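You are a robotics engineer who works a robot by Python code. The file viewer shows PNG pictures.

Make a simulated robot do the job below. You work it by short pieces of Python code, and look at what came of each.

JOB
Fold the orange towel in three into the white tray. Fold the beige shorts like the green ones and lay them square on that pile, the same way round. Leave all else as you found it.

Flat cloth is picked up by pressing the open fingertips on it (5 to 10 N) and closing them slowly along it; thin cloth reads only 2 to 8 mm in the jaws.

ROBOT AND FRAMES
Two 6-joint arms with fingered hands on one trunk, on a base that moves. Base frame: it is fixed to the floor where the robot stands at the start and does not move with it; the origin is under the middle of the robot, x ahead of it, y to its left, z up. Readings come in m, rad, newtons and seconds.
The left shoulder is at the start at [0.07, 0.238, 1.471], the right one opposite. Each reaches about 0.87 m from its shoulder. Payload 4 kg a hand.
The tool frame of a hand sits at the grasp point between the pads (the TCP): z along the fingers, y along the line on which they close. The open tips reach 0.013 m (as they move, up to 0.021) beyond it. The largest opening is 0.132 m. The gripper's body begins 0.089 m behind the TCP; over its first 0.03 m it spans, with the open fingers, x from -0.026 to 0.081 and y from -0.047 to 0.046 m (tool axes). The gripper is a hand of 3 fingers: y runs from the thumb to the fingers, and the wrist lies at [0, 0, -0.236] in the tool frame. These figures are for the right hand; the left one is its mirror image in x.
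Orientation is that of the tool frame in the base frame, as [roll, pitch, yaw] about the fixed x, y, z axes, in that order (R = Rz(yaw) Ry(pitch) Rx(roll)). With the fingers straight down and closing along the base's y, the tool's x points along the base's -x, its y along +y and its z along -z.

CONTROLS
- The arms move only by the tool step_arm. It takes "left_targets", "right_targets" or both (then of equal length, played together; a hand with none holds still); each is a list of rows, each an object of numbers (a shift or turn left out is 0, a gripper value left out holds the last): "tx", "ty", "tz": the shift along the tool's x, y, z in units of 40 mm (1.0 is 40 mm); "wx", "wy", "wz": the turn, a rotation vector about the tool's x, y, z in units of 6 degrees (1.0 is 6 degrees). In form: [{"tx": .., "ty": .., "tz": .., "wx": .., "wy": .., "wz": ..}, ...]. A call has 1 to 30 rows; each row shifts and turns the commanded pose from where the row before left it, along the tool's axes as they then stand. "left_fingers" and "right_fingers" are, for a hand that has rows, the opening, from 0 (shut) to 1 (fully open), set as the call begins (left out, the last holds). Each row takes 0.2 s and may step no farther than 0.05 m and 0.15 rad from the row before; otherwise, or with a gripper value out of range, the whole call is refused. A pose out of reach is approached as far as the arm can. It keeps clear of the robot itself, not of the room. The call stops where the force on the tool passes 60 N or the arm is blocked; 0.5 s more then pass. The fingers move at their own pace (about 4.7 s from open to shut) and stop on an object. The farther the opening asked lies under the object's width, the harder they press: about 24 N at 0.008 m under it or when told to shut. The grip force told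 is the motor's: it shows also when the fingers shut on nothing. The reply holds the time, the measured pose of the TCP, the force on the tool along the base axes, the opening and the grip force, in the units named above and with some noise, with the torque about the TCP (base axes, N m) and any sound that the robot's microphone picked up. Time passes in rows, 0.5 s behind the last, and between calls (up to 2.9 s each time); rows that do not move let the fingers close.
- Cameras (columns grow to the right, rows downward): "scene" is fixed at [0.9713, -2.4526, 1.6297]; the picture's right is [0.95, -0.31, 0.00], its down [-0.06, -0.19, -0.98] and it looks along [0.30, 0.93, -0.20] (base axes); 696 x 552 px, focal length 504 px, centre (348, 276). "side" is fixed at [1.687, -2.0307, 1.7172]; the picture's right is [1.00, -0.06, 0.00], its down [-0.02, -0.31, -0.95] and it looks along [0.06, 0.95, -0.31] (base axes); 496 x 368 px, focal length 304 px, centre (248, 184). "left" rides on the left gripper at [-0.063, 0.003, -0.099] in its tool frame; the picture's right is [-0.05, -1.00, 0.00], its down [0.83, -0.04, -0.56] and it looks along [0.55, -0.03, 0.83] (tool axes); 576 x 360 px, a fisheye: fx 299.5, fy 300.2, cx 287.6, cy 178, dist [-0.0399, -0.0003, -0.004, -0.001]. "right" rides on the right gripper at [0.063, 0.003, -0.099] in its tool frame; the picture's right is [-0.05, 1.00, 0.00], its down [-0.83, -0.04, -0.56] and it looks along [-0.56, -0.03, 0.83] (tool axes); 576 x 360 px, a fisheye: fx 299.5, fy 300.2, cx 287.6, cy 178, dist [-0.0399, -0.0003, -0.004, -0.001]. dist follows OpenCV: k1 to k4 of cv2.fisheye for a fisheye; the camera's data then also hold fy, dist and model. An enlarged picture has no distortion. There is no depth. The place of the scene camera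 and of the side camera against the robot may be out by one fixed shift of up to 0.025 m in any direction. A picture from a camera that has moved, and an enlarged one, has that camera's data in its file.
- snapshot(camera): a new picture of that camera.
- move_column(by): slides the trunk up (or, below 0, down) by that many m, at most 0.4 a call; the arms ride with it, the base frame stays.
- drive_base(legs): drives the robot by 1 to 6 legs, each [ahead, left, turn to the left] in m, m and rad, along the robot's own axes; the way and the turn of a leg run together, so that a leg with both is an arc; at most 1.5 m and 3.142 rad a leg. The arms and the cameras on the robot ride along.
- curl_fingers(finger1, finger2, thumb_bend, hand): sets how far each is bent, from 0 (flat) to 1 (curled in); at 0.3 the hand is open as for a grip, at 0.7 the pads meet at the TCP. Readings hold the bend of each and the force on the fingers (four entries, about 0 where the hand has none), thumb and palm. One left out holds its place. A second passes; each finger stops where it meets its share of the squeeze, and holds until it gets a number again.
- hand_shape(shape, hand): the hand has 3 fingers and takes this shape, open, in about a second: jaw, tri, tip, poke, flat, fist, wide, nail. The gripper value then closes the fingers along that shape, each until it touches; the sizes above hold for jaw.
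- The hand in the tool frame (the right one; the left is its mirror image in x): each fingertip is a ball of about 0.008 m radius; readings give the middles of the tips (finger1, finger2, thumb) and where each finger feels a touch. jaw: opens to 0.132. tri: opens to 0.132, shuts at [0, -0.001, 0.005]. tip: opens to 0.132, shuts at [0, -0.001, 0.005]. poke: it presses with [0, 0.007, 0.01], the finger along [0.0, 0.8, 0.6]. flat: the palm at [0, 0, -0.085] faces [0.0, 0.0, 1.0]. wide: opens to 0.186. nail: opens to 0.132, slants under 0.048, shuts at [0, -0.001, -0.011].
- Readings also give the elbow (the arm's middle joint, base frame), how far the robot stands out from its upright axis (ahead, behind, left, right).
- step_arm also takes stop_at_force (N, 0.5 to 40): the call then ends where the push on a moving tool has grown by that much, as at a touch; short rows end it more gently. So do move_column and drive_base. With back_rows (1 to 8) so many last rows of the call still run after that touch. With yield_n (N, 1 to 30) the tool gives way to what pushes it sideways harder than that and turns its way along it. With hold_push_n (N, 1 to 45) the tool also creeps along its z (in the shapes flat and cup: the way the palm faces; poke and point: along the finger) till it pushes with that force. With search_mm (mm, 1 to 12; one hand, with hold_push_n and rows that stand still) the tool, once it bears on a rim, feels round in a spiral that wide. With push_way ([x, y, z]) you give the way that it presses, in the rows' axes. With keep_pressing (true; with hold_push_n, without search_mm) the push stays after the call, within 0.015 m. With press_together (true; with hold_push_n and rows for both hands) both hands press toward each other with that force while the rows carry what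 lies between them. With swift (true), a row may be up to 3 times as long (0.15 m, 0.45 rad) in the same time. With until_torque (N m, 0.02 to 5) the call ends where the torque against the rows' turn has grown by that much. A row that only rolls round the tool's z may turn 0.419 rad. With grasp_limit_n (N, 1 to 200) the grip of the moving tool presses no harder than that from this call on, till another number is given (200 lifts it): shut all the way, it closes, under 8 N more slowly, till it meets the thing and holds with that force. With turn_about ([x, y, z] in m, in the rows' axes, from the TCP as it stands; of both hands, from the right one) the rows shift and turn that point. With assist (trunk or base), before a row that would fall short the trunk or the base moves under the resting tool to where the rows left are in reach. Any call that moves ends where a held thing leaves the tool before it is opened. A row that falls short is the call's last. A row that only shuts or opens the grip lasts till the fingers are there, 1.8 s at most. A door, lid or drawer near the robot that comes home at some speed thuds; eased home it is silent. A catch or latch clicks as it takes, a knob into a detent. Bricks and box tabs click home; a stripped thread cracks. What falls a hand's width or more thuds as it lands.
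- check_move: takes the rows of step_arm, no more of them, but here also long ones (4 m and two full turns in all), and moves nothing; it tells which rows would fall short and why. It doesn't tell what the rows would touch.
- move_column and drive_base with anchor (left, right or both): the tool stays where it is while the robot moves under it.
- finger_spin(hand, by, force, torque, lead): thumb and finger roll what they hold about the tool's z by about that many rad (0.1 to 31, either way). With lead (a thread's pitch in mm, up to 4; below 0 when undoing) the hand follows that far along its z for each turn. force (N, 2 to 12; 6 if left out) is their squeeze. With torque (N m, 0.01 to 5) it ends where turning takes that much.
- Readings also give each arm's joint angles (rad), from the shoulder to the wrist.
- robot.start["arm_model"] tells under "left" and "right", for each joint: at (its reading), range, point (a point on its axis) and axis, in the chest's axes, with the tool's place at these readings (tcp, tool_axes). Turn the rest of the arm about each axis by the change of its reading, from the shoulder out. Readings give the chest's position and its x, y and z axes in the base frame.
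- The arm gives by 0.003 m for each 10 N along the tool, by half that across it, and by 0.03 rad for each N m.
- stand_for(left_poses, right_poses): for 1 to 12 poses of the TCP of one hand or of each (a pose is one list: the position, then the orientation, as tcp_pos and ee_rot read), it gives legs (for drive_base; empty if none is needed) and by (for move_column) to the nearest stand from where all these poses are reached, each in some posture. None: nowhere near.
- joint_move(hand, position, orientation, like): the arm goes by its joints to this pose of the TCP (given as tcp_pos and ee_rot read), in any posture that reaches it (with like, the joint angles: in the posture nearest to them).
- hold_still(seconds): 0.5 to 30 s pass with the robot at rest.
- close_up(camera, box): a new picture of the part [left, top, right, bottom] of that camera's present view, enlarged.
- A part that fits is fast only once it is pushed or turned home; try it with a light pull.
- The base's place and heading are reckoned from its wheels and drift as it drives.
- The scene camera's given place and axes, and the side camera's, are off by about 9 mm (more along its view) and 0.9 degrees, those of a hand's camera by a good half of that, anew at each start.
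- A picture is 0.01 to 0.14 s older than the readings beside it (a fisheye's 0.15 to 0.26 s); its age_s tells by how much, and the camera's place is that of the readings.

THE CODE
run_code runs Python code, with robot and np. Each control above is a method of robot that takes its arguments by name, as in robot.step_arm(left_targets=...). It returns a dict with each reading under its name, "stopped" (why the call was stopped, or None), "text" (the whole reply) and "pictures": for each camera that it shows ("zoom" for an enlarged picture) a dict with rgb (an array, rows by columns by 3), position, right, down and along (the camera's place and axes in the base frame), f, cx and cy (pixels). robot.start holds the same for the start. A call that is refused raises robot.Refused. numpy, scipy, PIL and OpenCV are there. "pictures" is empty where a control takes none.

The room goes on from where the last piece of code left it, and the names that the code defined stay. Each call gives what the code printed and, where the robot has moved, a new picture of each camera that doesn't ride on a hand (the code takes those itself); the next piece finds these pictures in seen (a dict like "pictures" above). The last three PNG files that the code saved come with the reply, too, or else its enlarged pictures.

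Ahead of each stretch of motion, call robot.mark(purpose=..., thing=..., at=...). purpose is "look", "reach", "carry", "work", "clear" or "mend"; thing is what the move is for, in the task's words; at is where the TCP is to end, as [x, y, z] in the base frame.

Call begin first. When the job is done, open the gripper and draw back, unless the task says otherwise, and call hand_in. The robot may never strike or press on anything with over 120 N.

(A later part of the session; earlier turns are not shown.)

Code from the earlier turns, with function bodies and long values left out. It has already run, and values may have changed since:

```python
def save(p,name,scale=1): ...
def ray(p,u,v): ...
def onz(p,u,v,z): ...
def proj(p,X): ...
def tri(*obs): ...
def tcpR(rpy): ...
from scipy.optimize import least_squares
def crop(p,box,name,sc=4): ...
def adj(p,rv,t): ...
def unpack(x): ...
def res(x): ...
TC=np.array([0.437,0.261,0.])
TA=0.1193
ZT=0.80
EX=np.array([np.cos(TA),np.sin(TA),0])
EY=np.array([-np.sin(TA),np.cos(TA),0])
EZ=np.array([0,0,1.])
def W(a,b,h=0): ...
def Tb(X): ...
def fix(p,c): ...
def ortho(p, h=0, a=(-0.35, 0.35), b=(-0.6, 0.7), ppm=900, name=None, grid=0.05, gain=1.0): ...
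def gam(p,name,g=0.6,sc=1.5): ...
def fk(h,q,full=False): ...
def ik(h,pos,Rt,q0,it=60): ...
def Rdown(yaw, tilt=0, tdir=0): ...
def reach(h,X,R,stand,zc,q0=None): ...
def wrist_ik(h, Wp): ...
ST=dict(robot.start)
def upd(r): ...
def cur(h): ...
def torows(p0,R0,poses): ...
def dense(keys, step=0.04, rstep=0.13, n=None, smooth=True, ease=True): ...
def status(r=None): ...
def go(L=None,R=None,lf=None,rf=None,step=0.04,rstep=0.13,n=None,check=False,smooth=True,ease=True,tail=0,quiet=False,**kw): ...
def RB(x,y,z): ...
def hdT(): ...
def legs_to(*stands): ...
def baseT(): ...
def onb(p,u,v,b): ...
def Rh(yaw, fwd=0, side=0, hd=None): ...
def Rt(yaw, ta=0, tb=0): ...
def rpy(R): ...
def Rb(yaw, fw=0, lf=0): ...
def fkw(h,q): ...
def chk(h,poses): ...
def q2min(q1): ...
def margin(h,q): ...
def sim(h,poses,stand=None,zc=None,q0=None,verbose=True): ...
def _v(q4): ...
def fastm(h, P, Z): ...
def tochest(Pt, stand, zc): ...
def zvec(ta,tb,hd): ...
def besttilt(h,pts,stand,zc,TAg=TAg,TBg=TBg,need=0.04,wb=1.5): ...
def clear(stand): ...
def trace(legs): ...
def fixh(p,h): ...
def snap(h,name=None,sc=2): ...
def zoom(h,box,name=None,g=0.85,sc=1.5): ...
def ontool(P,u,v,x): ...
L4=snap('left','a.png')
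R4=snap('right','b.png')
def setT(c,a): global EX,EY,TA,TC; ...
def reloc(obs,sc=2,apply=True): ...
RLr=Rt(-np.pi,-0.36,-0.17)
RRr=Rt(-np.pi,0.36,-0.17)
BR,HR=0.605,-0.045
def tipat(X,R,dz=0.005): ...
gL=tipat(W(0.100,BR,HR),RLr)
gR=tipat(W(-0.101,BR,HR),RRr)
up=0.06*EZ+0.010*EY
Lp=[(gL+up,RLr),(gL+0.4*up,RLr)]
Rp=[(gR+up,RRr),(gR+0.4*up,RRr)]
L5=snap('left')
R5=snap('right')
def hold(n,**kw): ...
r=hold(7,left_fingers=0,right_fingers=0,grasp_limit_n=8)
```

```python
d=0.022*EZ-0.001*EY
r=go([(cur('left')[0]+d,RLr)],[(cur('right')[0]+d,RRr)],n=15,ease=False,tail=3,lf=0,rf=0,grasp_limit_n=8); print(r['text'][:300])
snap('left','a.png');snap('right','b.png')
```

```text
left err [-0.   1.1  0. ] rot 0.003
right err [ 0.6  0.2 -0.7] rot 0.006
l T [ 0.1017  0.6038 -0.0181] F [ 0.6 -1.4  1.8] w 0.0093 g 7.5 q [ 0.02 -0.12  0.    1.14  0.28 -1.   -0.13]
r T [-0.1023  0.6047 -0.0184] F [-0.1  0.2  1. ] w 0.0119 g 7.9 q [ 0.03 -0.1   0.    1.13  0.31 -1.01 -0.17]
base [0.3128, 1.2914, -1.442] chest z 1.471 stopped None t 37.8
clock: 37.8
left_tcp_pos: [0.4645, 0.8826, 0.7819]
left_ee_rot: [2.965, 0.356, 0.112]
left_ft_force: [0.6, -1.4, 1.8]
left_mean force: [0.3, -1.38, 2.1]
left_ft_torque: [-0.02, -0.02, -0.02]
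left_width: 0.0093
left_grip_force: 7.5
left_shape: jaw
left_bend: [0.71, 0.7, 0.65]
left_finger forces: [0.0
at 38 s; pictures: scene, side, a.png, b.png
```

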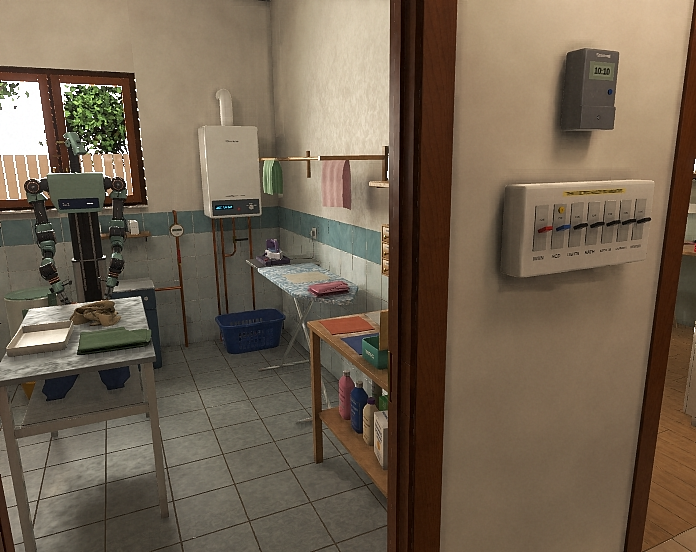

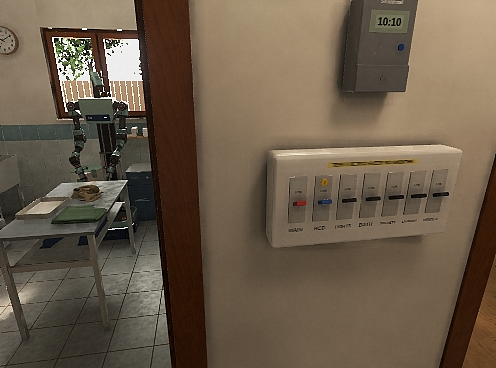

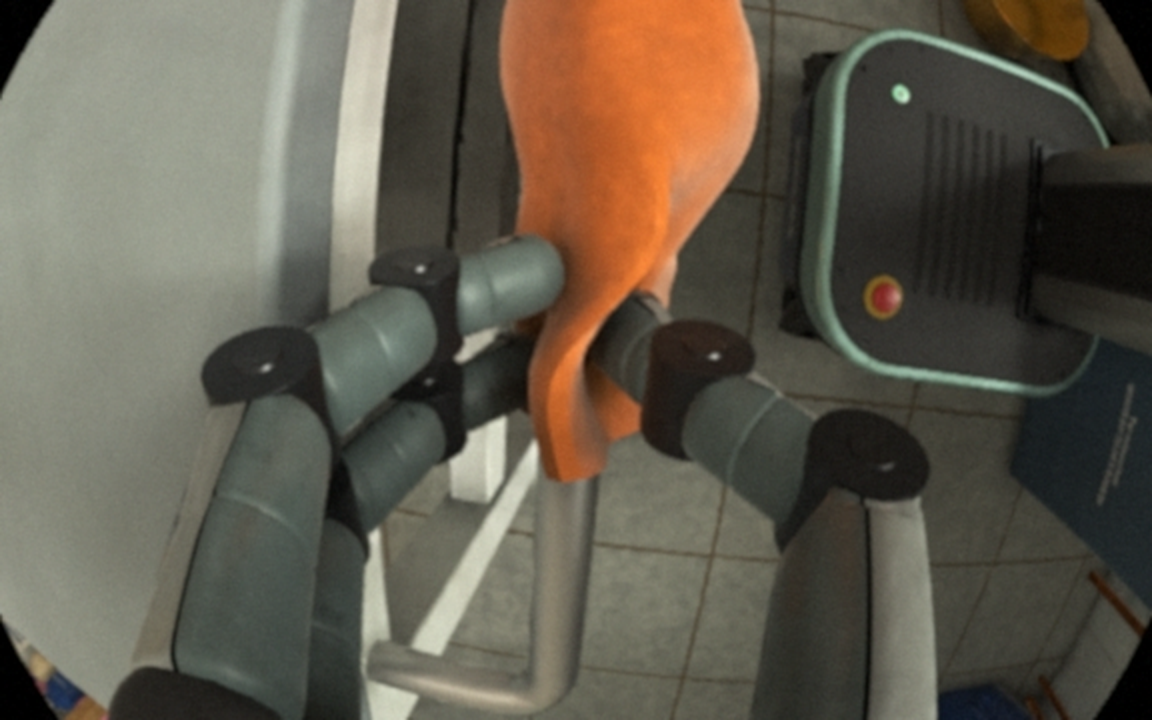

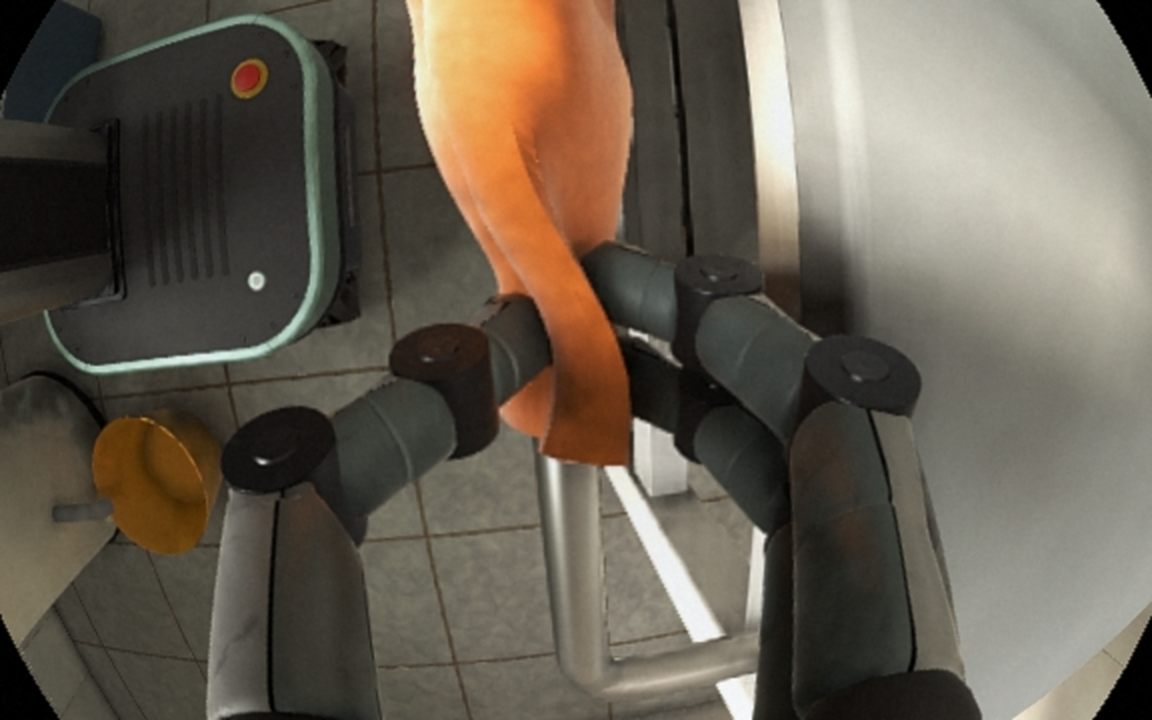

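```python
RL2=Rt(-np.pi,-0.38,-0.25); RR2=Rt(-np.pi,0.38,-0.25)
def pair(b,h,RL_,RR_,aL=0.1015,aR=-0.1025): return (W(aL,b,h),RL_),(W(aR,b,h),RR_)
d=0.012*EZ
keys=[pair(0.625,-0.002,RLr,RRr),pair(0.652,-0.012,RL2,RR2),pair(0.664,-0.036,RL2,RR2)]
Lp=[k[0] for k in keys];Rp=[k[1] for k in keys]
r=go(Lp,Rp,check=True)
if 'fall short' not in r['text']:
    robot.mark(purpose='work',thing='orange towel',at=[float(v) for v in Lp[-1][0]])
    go([(cur('left')[0]+d,RLr)],[(cur('right')[0]+d,RRr)],n=6,ease=False,lf=0,rf=0,grasp_limit_n=12)
    if not ST['stopped']: go(Lp,Rp,step=0.012)
    L6=snap('left','a.png');R6=snap('right','b.png')
```

```text
4 rows: every row is in reach
left fingertips at the last pose, as now bent (base frame): [[0.445, 0.934, 0.766], [0.467, 0.935, 0.757], [0.452, 0.956, 0.758]]
right fingertips at the last pose, as now bent (base frame): [[0.266, 0.906, 0.767], [0.245, 0.9, 0.758], [0.253, 0.925, 0.759]]
left err [-0.1  0.7 -1.2] rot 0.004
right err [-0.4  0.6 -0.9] rot 0.004
l T [ 0.1017  0.6045 -0.0073] F [0.  0.2 0. ] w 0.0075 g 12.2 q [-0.   -0.13  0.    1.2   0.27 -1.04 -0.12]
r T [-0.1026  0.6053 -0.0073] F [ 0.2  0.1 -0.1] w 0.009 g 11.6 q [ 0.   -0.1   0.    1.2   0.3  -1.05 -0.15]
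base [0.3127, 1.2915, -1.442] chest z 1.471 stopped None t 41.2
left err [ 0.1 -0.2  0.2] rot 0.004
right err [ 0.1 -0.1  0.7] rot 0.003
l T [ 0.1016  0.6637 -0.0358] F [ 0.2 -0.2  0.4] w 0.0075 g 11.9 q [-0.18 -0.12  0.    1.25  0.35 -0.86 -0.23]
r T [-0.1024  0.6639 -0.0353] F [ 0.2 -0.1  0.3] w 0.0072 g 12.3 q [-0.17 -0.1   0.    1.25  0.38 -0.88 -0.26]
base [0.3127, 1.2915, -1.442] chest z 1.471 stopped None t 43.2
at 44 s; pictures: scene, side, a.png, b.png
```

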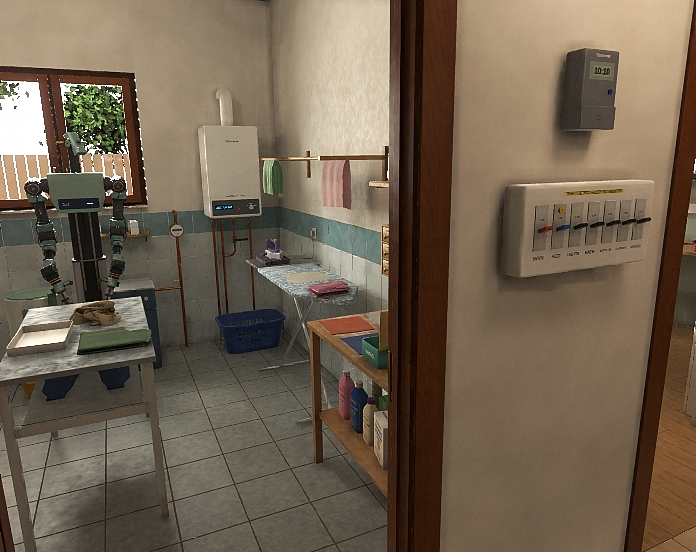

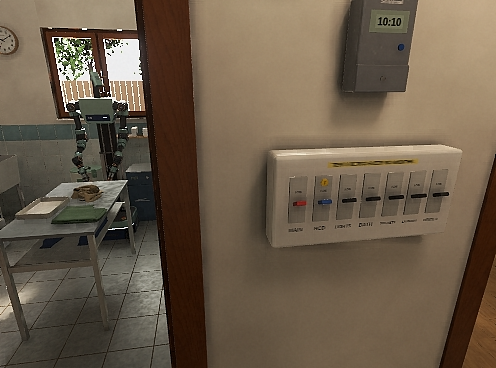

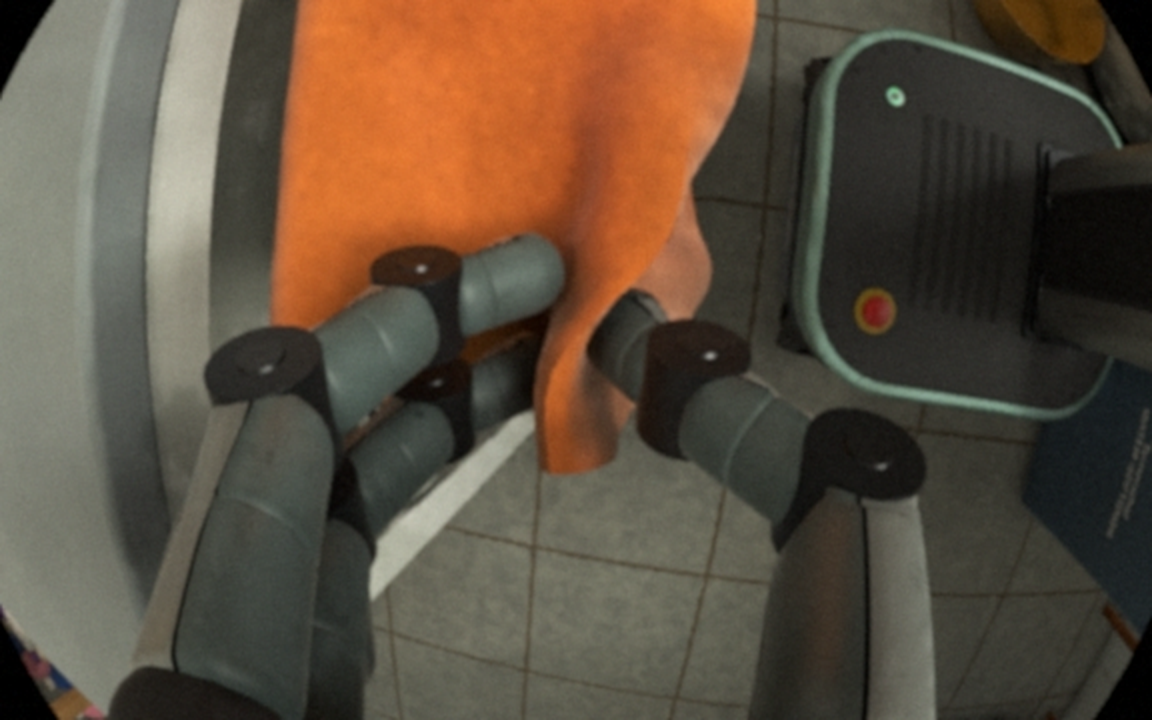

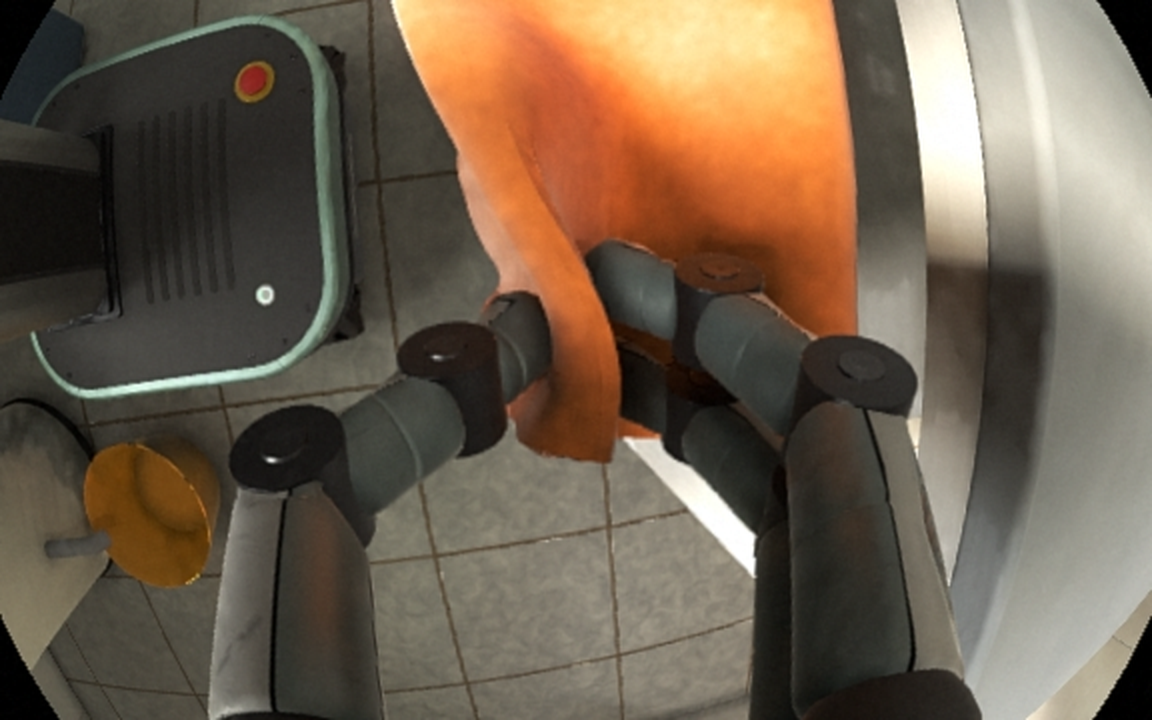

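```python
robot.mark(purpose='reach',thing='orange towel',at=[float(v) for v in gL])
hold(4,hands=('left',),left_fingers=0.33)
go(L=[(W(0.101,0.66,-0.005),RL2),(W(0.101,0.625,0.006),RLr),(gL+0.028*EZ+0.004*EY,RLr)],step=0.02,quiet=True)
status()
snap('left','a.png');snap('right','b.png')
```

```text
l T [ 0.103   0.6098 -0.0121] F [-0.4 -0.1  0.4] w 0.0444 g 0.1 q [-0.01 -0.12  0.    1.2   0.28 -1.02 -0.13]
r T [-0.1024  0.6642 -0.0351] F [0.2 0.1 0.2] w 0.0072 g 11.7 q [-0.17 -0.1   0.    1.26  0.38 -0.88 -0.26]
base [0.3127, 1.2915, -1.442] chest z 1.471 stopped None t 46.8
at 47 s; pictures: scene, side, a.png, b.png
```

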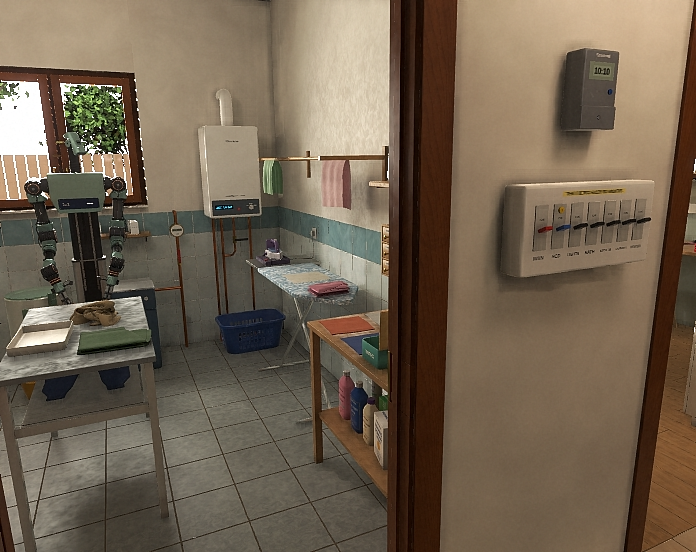

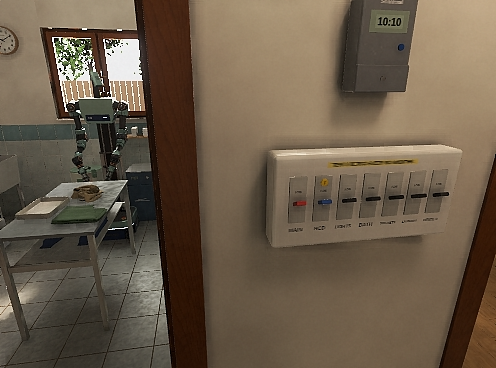

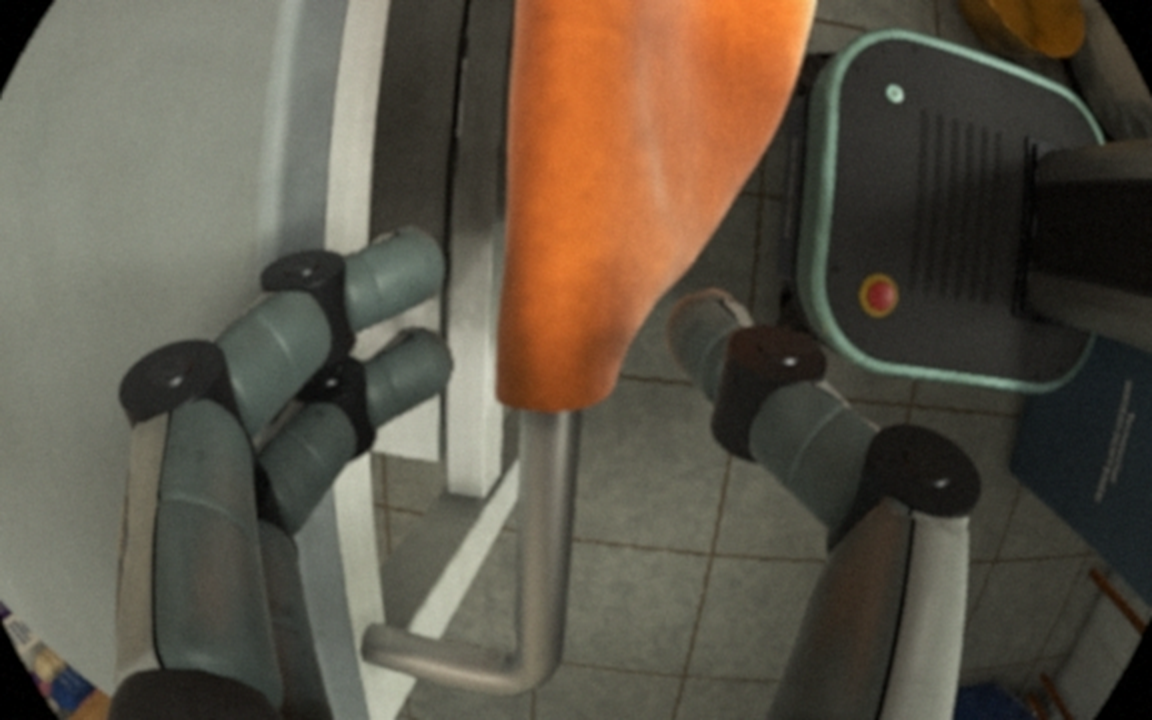

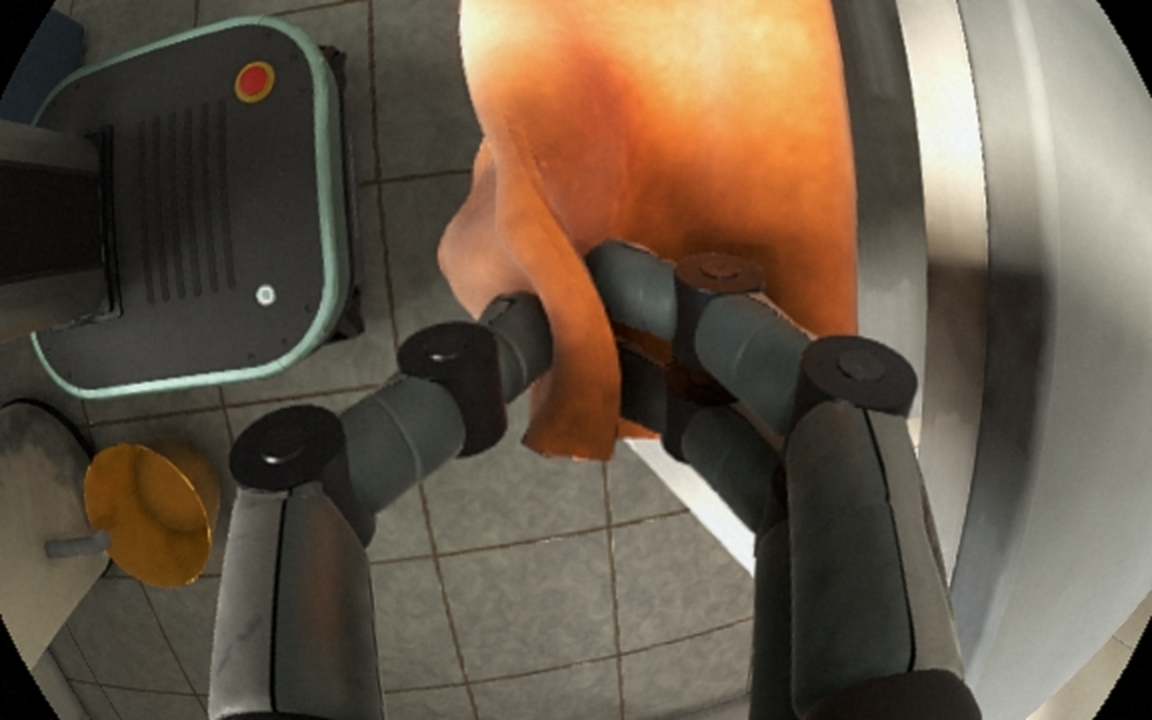

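```python
gL2=gL-0.0015*EY+0.002*EZ; gR2=gR-0.001*EY+0.002*EZ
go(L=[(gL2,RLr)],step=0.01,quiet=True)
hold(6,hands=('left',),left_fingers=0,grasp_limit_n=8)
robot.mark(purpose='reach',thing='orange towel',at=[float(v) for v in gR2])
hold(4,hands=('right',),right_fingers=0.33)
go(R=[(W(-0.102,0.66,-0.005),RR2),(W(-0.102,0.625,0.006),RRr),(gR+0.028*EZ+0.004*EY,RRr)],step=0.02,quiet=True)
status()
snap('left','a.png');snap('right','b.png')
```

```text
l T [ 0.1007  0.603  -0.0388] F [ 0.4 -3.5  0.4] w 0.0139 g 7.5 q [ 0.06 -0.12  0.    1.02  0.3  -0.91 -0.16]
r T [-0.1033  0.6092 -0.0123] F [0.2 0.1 0.5] w 0.0441 g 0.0 q [-0.   -0.1   0.    1.19  0.31 -1.03 -0.16]
base [0.3127, 1.2915, -1.442] chest z 1.471 stopped None t 57.7
at 58 s; pictures: scene, side, a.png, b.png
```

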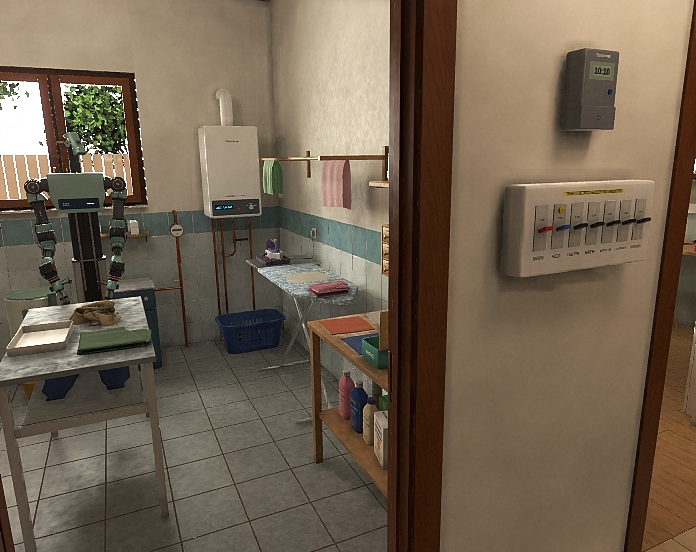

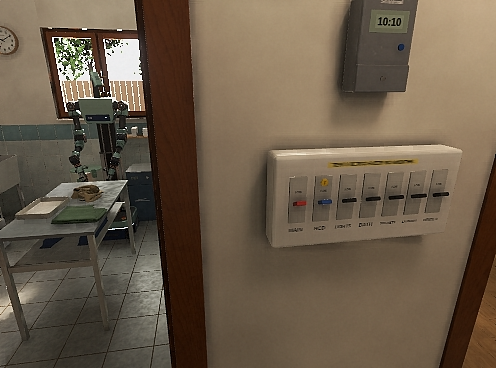

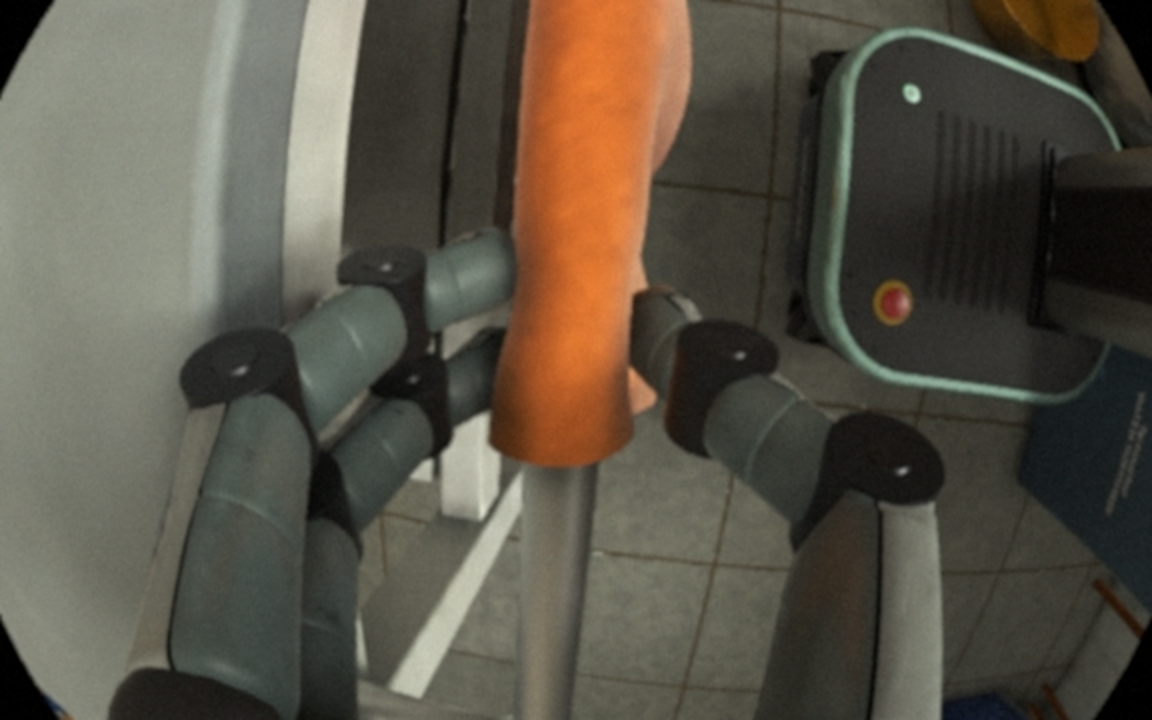

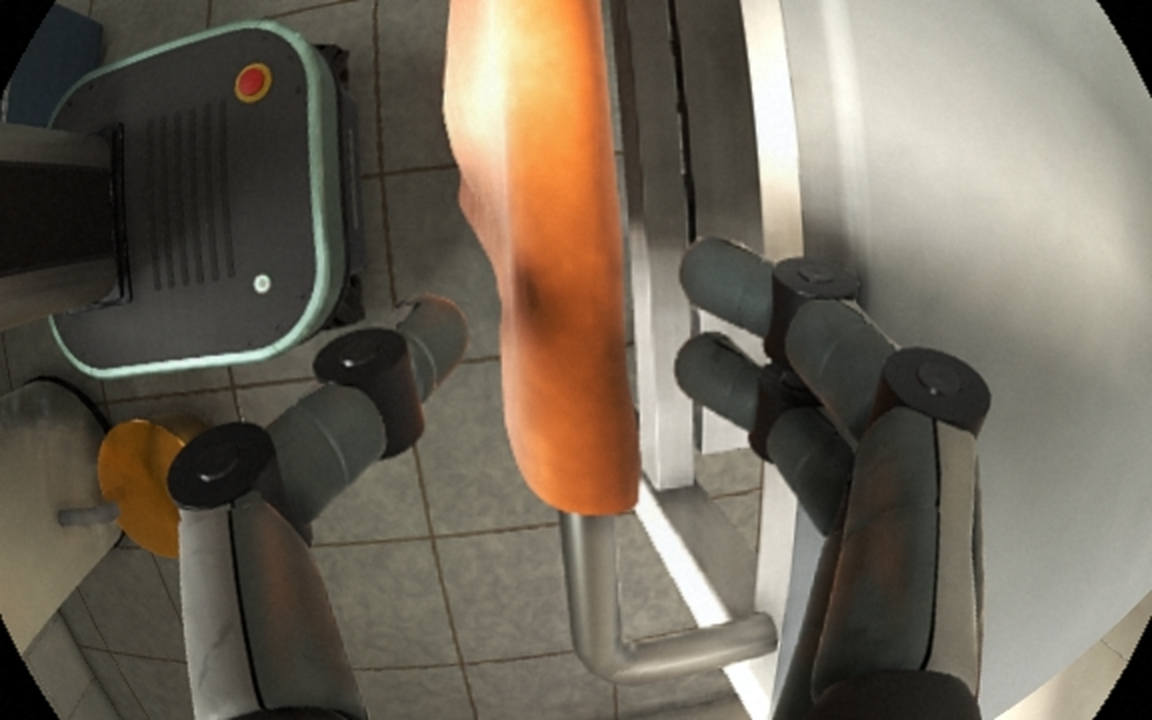

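```python
R7=snap('right');L7=snap('left')
eR=Tb(onz(R7,590/2,513/2,ZT-0.031)); eL=Tb(onz(L7,560/2,467/2,ZT-0.031)); print(eR,eL)
aR=float(np.clip(eR[0]+0.023,-0.135,-0.10))
gR2=tipat(W(aR,BR-0.001,HR+0.002),RRr)
go(R=[(gR2+0.018*EZ+0.003*EY,RRr),(gR2,RRr)],step=0.01,quiet=True)
hold(6,hands=('right',),right_fingers=0,grasp_limit_n=8); status()
robot.mark(purpose='carry',thing='orange towel',at=[float(v) for v in gL2+0.035*EZ])
d=0.034*EZ
r=go([(cur('left')[0]+d,RLr)],[(cur('right')[0]+d,RRr)],n=21,ease=False,tail=1,lf=0,rf=0,grasp_limit_n=8)
snap('left','a.png');snap('right','b.png')
```

```text
[-0.15409503  0.60615269 -0.031     ] [ 0.12288086  0.60602253 -0.031     ]
l T [ 0.1006  0.603  -0.0388] F [ 0.5 -3.3  0.6] w 0.0139 g 7.6 q [ 0.06 -0.12  0.    1.02  0.3  -0.92 -0.16]
r T [-0.1322  0.6046 -0.0387] F [ 0.6 -2.6  0.5] w 0.0159 g 8.0 q [ 0.06 -0.04  0.    1.02  0.4  -0.95 -0.23]
base [0.3128, 1.2915, -1.442] chest z 1.471 stopped None t 65.9
left err [-0.5  0.3  0.4] rot 0.004
right err [0.5 0.3 0.5] rot 0.004
l T [ 0.1002  0.6033 -0.0044] F [-0.3  0.1 -0.5] w 0.0064 g 7.6 q [-0.01 -0.13  0.    1.22  0.26 -1.04 -0.11]
r T [-0.1317  0.6048 -0.0042] F [0.4 0.2 0. ] w 0.0081 g 8.3 q [ 0.   -0.04  0.    1.22  0.36 -1.08 -0.17]
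base [0.3127, 1.2915, -1.442] chest z 1.471 stopped None t 70.4
at 71 s; pictures: scene, side, a.png, b.png
```

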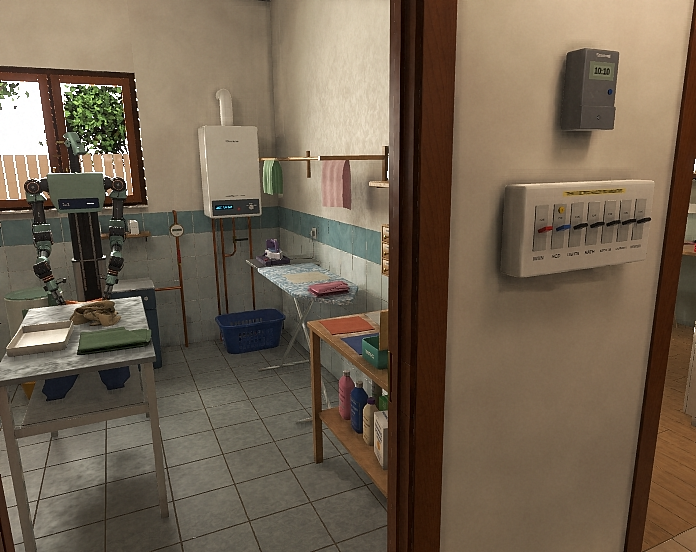

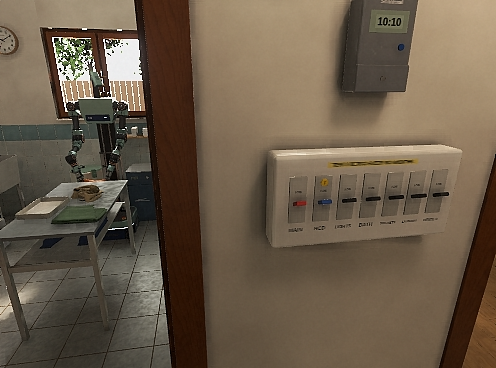

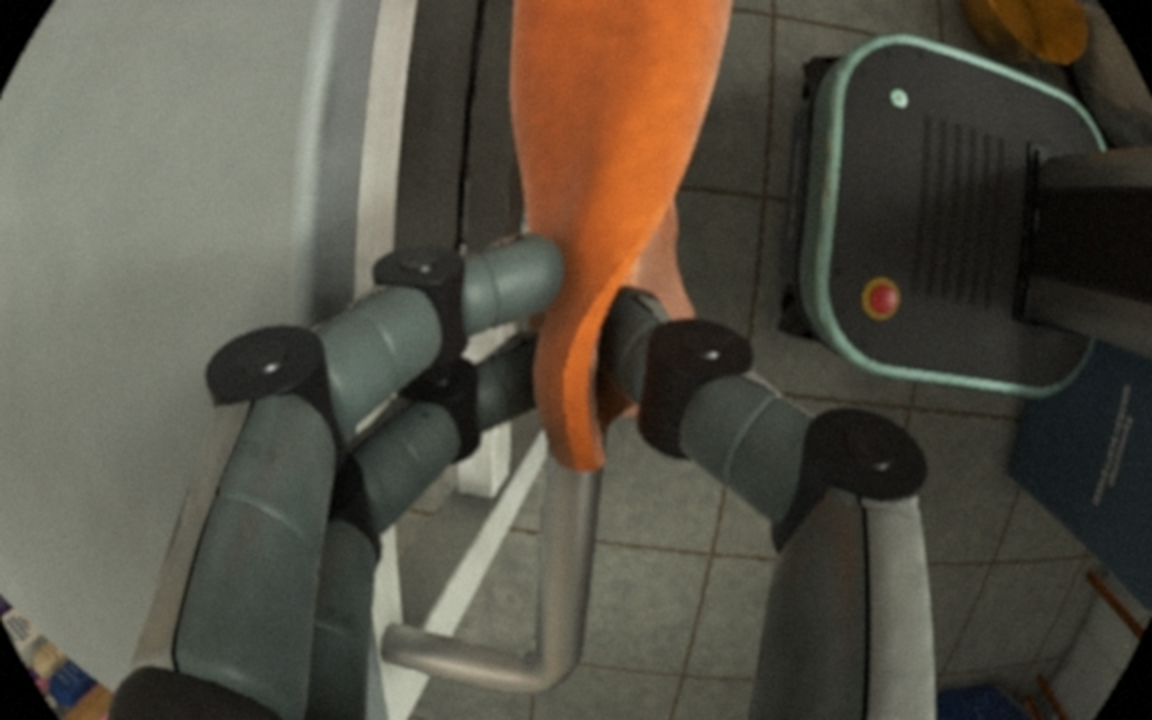

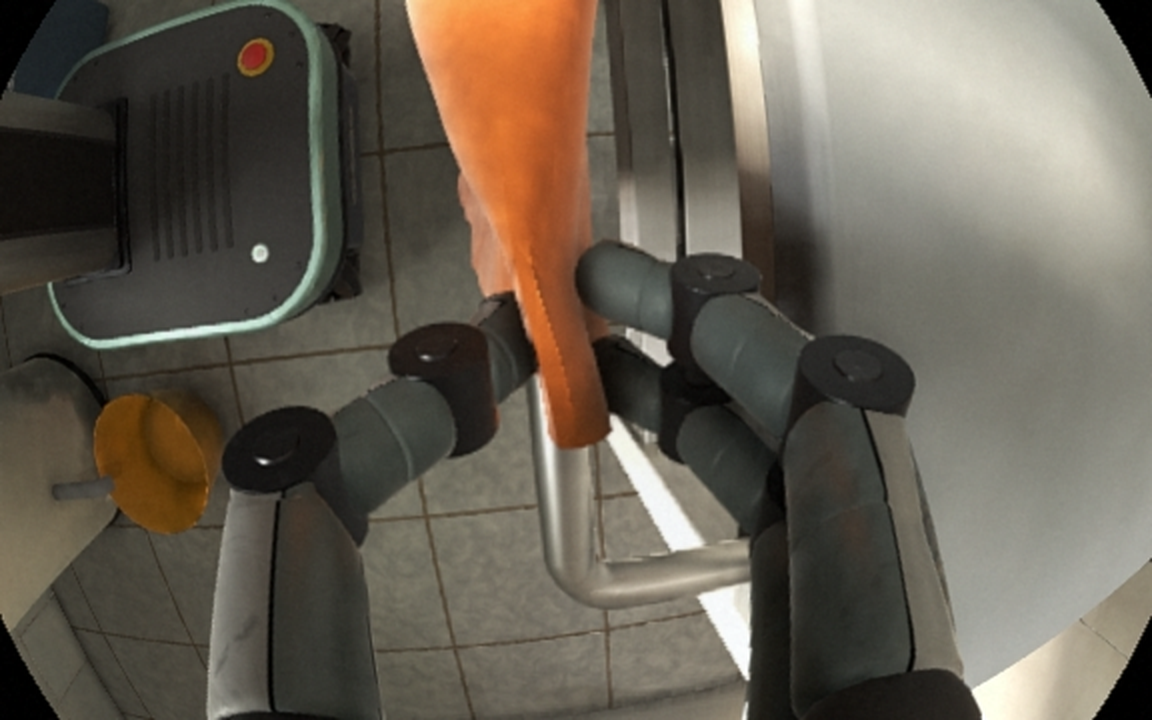

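```python
def tiltof(R):
    z=R[:,2]; za,zb=z@EX,z@EY; m=np.arccos(np.clip(-z[2],-1,1)); n=max(np.hypot(za,zb),1e-9); return np.array([m*za/n,m*zb/n])
def yawof(R):
    t=tiltof(R); Rz=Rt(0,*t).T@R; return -np.arctan2(Rz[1,0],Rz[0,0])
def plantilt(h,pts,stand=None,zc=None,t0=None,pref=None,need=0.03,ws=4.,lim=1.3,wp=None):
    # pts in table coords; picks smooth leans (ta,tb) that keep the arm in reach
    stand=baseT() if stand is None else stand; zc=ST['chest position'][2] if zc is None else zc
    g=np.arange(-lim,lim+.01,0.05); A,B=[x.ravel() for x in np.meshgrid(g,g)]; k=np.hypot(A,B)<=lim; A,B=A[k],B[k]
    Z=zvec(A,B,stand[2]); D=((A[:,None]-A)**2+(B[:,None]-B)**2).astype(np.float32)*ws
    cost=None; back=[]; Ms=[]
    for i,pt in enumerate(pts):
        m,ez=fastm(h,tochest(np.array(pt),stand,zc),Z); Ms.append(m)
        pf=np.zeros(2) if pref is None else np.array(pref[i] if np.ndim(pref)==2 else pref)
        c=((A-pf[0])**2+(B-pf[1])**2)*(1 if wp is None else wp[i])+np.where(m<need,50+500*(need-m),0)
        if cost is None: cost=c+(0 if t0 is None else ws*((A-t0[0])**2+(B-t0[1])**2))
        else:
            M=cost[None,:]+D; back.append(M.argmin(1)); cost=c+M.min(1)
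    j=cost.argmin(); js=[j]
    for b_ in back[::-1]: j=b_[j]; js.append(j)
    js=js[::-1]
    return [(round(A[j],2),round(B[j],2)) for j in js],[round(float(Ms[i][j]),2) for i,j in enumerate(js)]
print(yawof(cur('left')[1]),tiltof(cur('left')[1]))
prof=[(0.606,0.06),(0.608,0.13),(0.608,0.2),(0.605,0.28),(0.585,0.35),(0.55,0.42)]
for h,a in(('left',0.122),('right',-0.113)):
    print(plantilt(h,[(a,b,hh) for b,hh in prof],t0=tiltof(cur(h)[1])))
# at the tray
for st in [(-0.60,-0.125,0),(-0.66,-0.125,0),(-0.70,-0.125,0)]:
  for zc in (1.47,1.36):
    prof2=[(-0.09,0.42),(-0.09,0.32),(-0.17,0.24),(-0.25,0.16),(-0.2,0.14),(-0.13,0.09),(-0.095,0.025)]
    print(st,zc,plantilt('left',[(a,-0.125+0.117,hh) for a,hh in prof2],st,zc))
```

```text
-3.1391162981015186 [-0.35742761 -0.17279451]
([(np.float64(-0.35), np.float64(-0.1)), (np.float64(-0.4), np.float64(-0.1)), (np.float64(-0.4), np.float64(-0.1)), (np.float64(-0.45), np.float64(-0.2)), (np.float64(-0.5), np.float64(-0.3)), (np.float64(-0.6), np.float64(-0.35))], [0.05, 0.06, 0.03, 0.05, 0.04, 0.03])
([(np.float64(0.35), np.float64(-0.1)), (np.float64(0.4), np.float64(-0.1)), (np.float64(0.4), np.float64(-0.1)), (np.float64(0.45), np.float64(-0.15)), (np.float64(0.55), np.float64(-0.25)), (np.float64(0.65), np.float64(-0.3))], [0.05, 0.06, 0.03, 0.05, 0.04, 0.05])
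(-0.6, -0.125, 0) 1.47 ([(np.float64(0.4), np.float64(-0.55)), (np.float64(0.25), np.float64(-0.45)), (np.float64(0.15), np.float64(-0.45)), (np.float64(0.1), np.float64(-0.45)), (np.float64(0.05), np.float64(-0.4)), (np.float64(0.05), np.float64(-0.35)), (np.float64(0.05), np.float64(-0.3))], [0.04, 0.07, 0.06, 0.07, 0.05, 0.05, 0.05])
(-0.6, -0.125, 0) 1.36 ([(np.float64(0.4), np.float64(-0.75)), (np.float64(0.3), np.float64(-0.65)), (np.float64(0.25), np.float64(-0.55)), (np.float64(0.15), np.float64(-0.5)), (np.float64(0.1), np.float64(-0.45)), (np.float64(0.05), np.float64(-0.4)), (np.float64(0.05), np.float64(-0.35))], [0.06, 0.05, 0.03, 0.09, 0.05, 0.06, 0.05])
(-0.66, -0.125, 0) 1.47 ([(np.float64(0.35), np.float64(-0.5)), (np.float64(0.2), np.float64(-0.4)), (np.float64(0.1), np.float64(-0.4)), (np.float64(0.05), np.float64(-0.4)), (np.float64(0.05), np.float64(-0.35)), (np.float64(0.1), np.float64(-0.3)), (np.float64(0.2), np.float64(-0.25))], [0.04, 0.09, 0.05, 0.04, 0.03, 0.04, 0.06])
(-0.66, -0.125, 0) 1.36 ([(np.float64(0.4), np.float64(-0.7)), (np.float64(0.35), np.float64(-0.55)), (np.float64(0.3), np.float64(-0.45)), (np.float64(0.2), np.float64(-0.45)), (np.float64(0.1), np.float64(-0.4)), (np.float64(0.05), np.float64(-0.35)), (np.float64(0.05), np.float64(-0.3))], [0.04, 0.06, 0.04, 0.04, 0.03, 0.05, 0.08])
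(-0.7, -0.125, 0) 1.47 ([(np.float64(0.35), np.float64(-0.3)), (np.float64(0.2), np.float64(-0.3)), (np.float64(0.1), np.float64(-0.35)), (np.float64(0.1), np.float64(-0.4)), (np.float64(0.15), np.float64(-0.35)), (np.float64(0.25), np.float64(-0.3)), (np.float64(0.4), np.float64(-0.25))], [0.03, 0.11, 0.03, 0.05, 0.04, 0.04, 0.03])
(-0.7, -0.125, 0) 1.36 ([(np.float64(0.45), np.float64(-0.6)), (np.float64(0.3), np.float64(-0.45)), (np.float64(0.25), np.float64(-0.45)), (np.float64(0.15), np.float64(-0.45)), (np.float64(0.1), np.float64(-0.4)), (np.float64(0.05), np.float64(-0.3)), (np.float64(0.05), np.float64(-0.25))], [0.04, 0.03, 0.05, 0.06, 0.05, 0.07, 0.09])
at 71 s; pictures: none, as the robot has not moved
```

```python
prof=[(0.606,0.06,0.0,.37,.15),(0.606,0.13,0.008,.41,.15),(0.603,0.2,0.018,.42,.18),(0.59,0.28,0.024,.46,.24),(0.56,0.35,0.025,.5,.3),(0.52,0.40,0.025,.52,.35)]
Lp=[(W(0.100+da,b,hh),Rt(-np.pi,-t,-f)) for b,hh,da,t,f in prof]; Rp=[(W(-0.132+da,b,hh),Rt(-np.pi,t,-f)) for b,hh,da,t,f in prof]
r=go(Lp,Rp,check=True)
if 'fall short' not in r['text']:
    robot.mark(purpose='carry',thing='orange towel',at=[float(v) for v in Lp[-1][0]])
    go(Lp,Rp,step=0.025,lf=0,rf=0,grasp_limit_n=15)
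    snap('left','a.png')
    zs=zoom('scene',[20,200,140,320],'b.png',0.7); zd=zoom('side',[55,115,140,200],'c.png',0.7,2)
```

```text
12 rows: every row is in reach
left fingertips at the last pose, as now bent (base frame): [[0.489, 0.794, 1.205], [0.51, 0.796, 1.192], [0.496, 0.814, 1.193]]
right fingertips at the last pose, as now bent (base frame): [[0.282, 0.761, 1.205], [0.263, 0.757, 1.192], [0.271, 0.779, 1.193]]
left err [ 1.2 -1.6 -1.3] rot 0.012
right err [ 0.3 -1.8 -1. ] rot 0.005
l T [0.126  0.5182 0.3987] F [ 0.2 -0.1  0. ] w 0.0052 g 14.9 q [ 0.31  0.    0.    2.1   0.56 -1.96  0.35]
r T [-0.107   0.5182  0.399 ] F [0.4 0.  0. ] w 0.0058 g 14.8 q [ 0.32 -0.06  0.    2.09  0.5  -1.98  0.3 ]
base [0.3127, 1.2915, -1.442] chest z 1.471 stopped None t 76.9
at 78 s; pictures: scene, side, a.png, b.png, c.png
```

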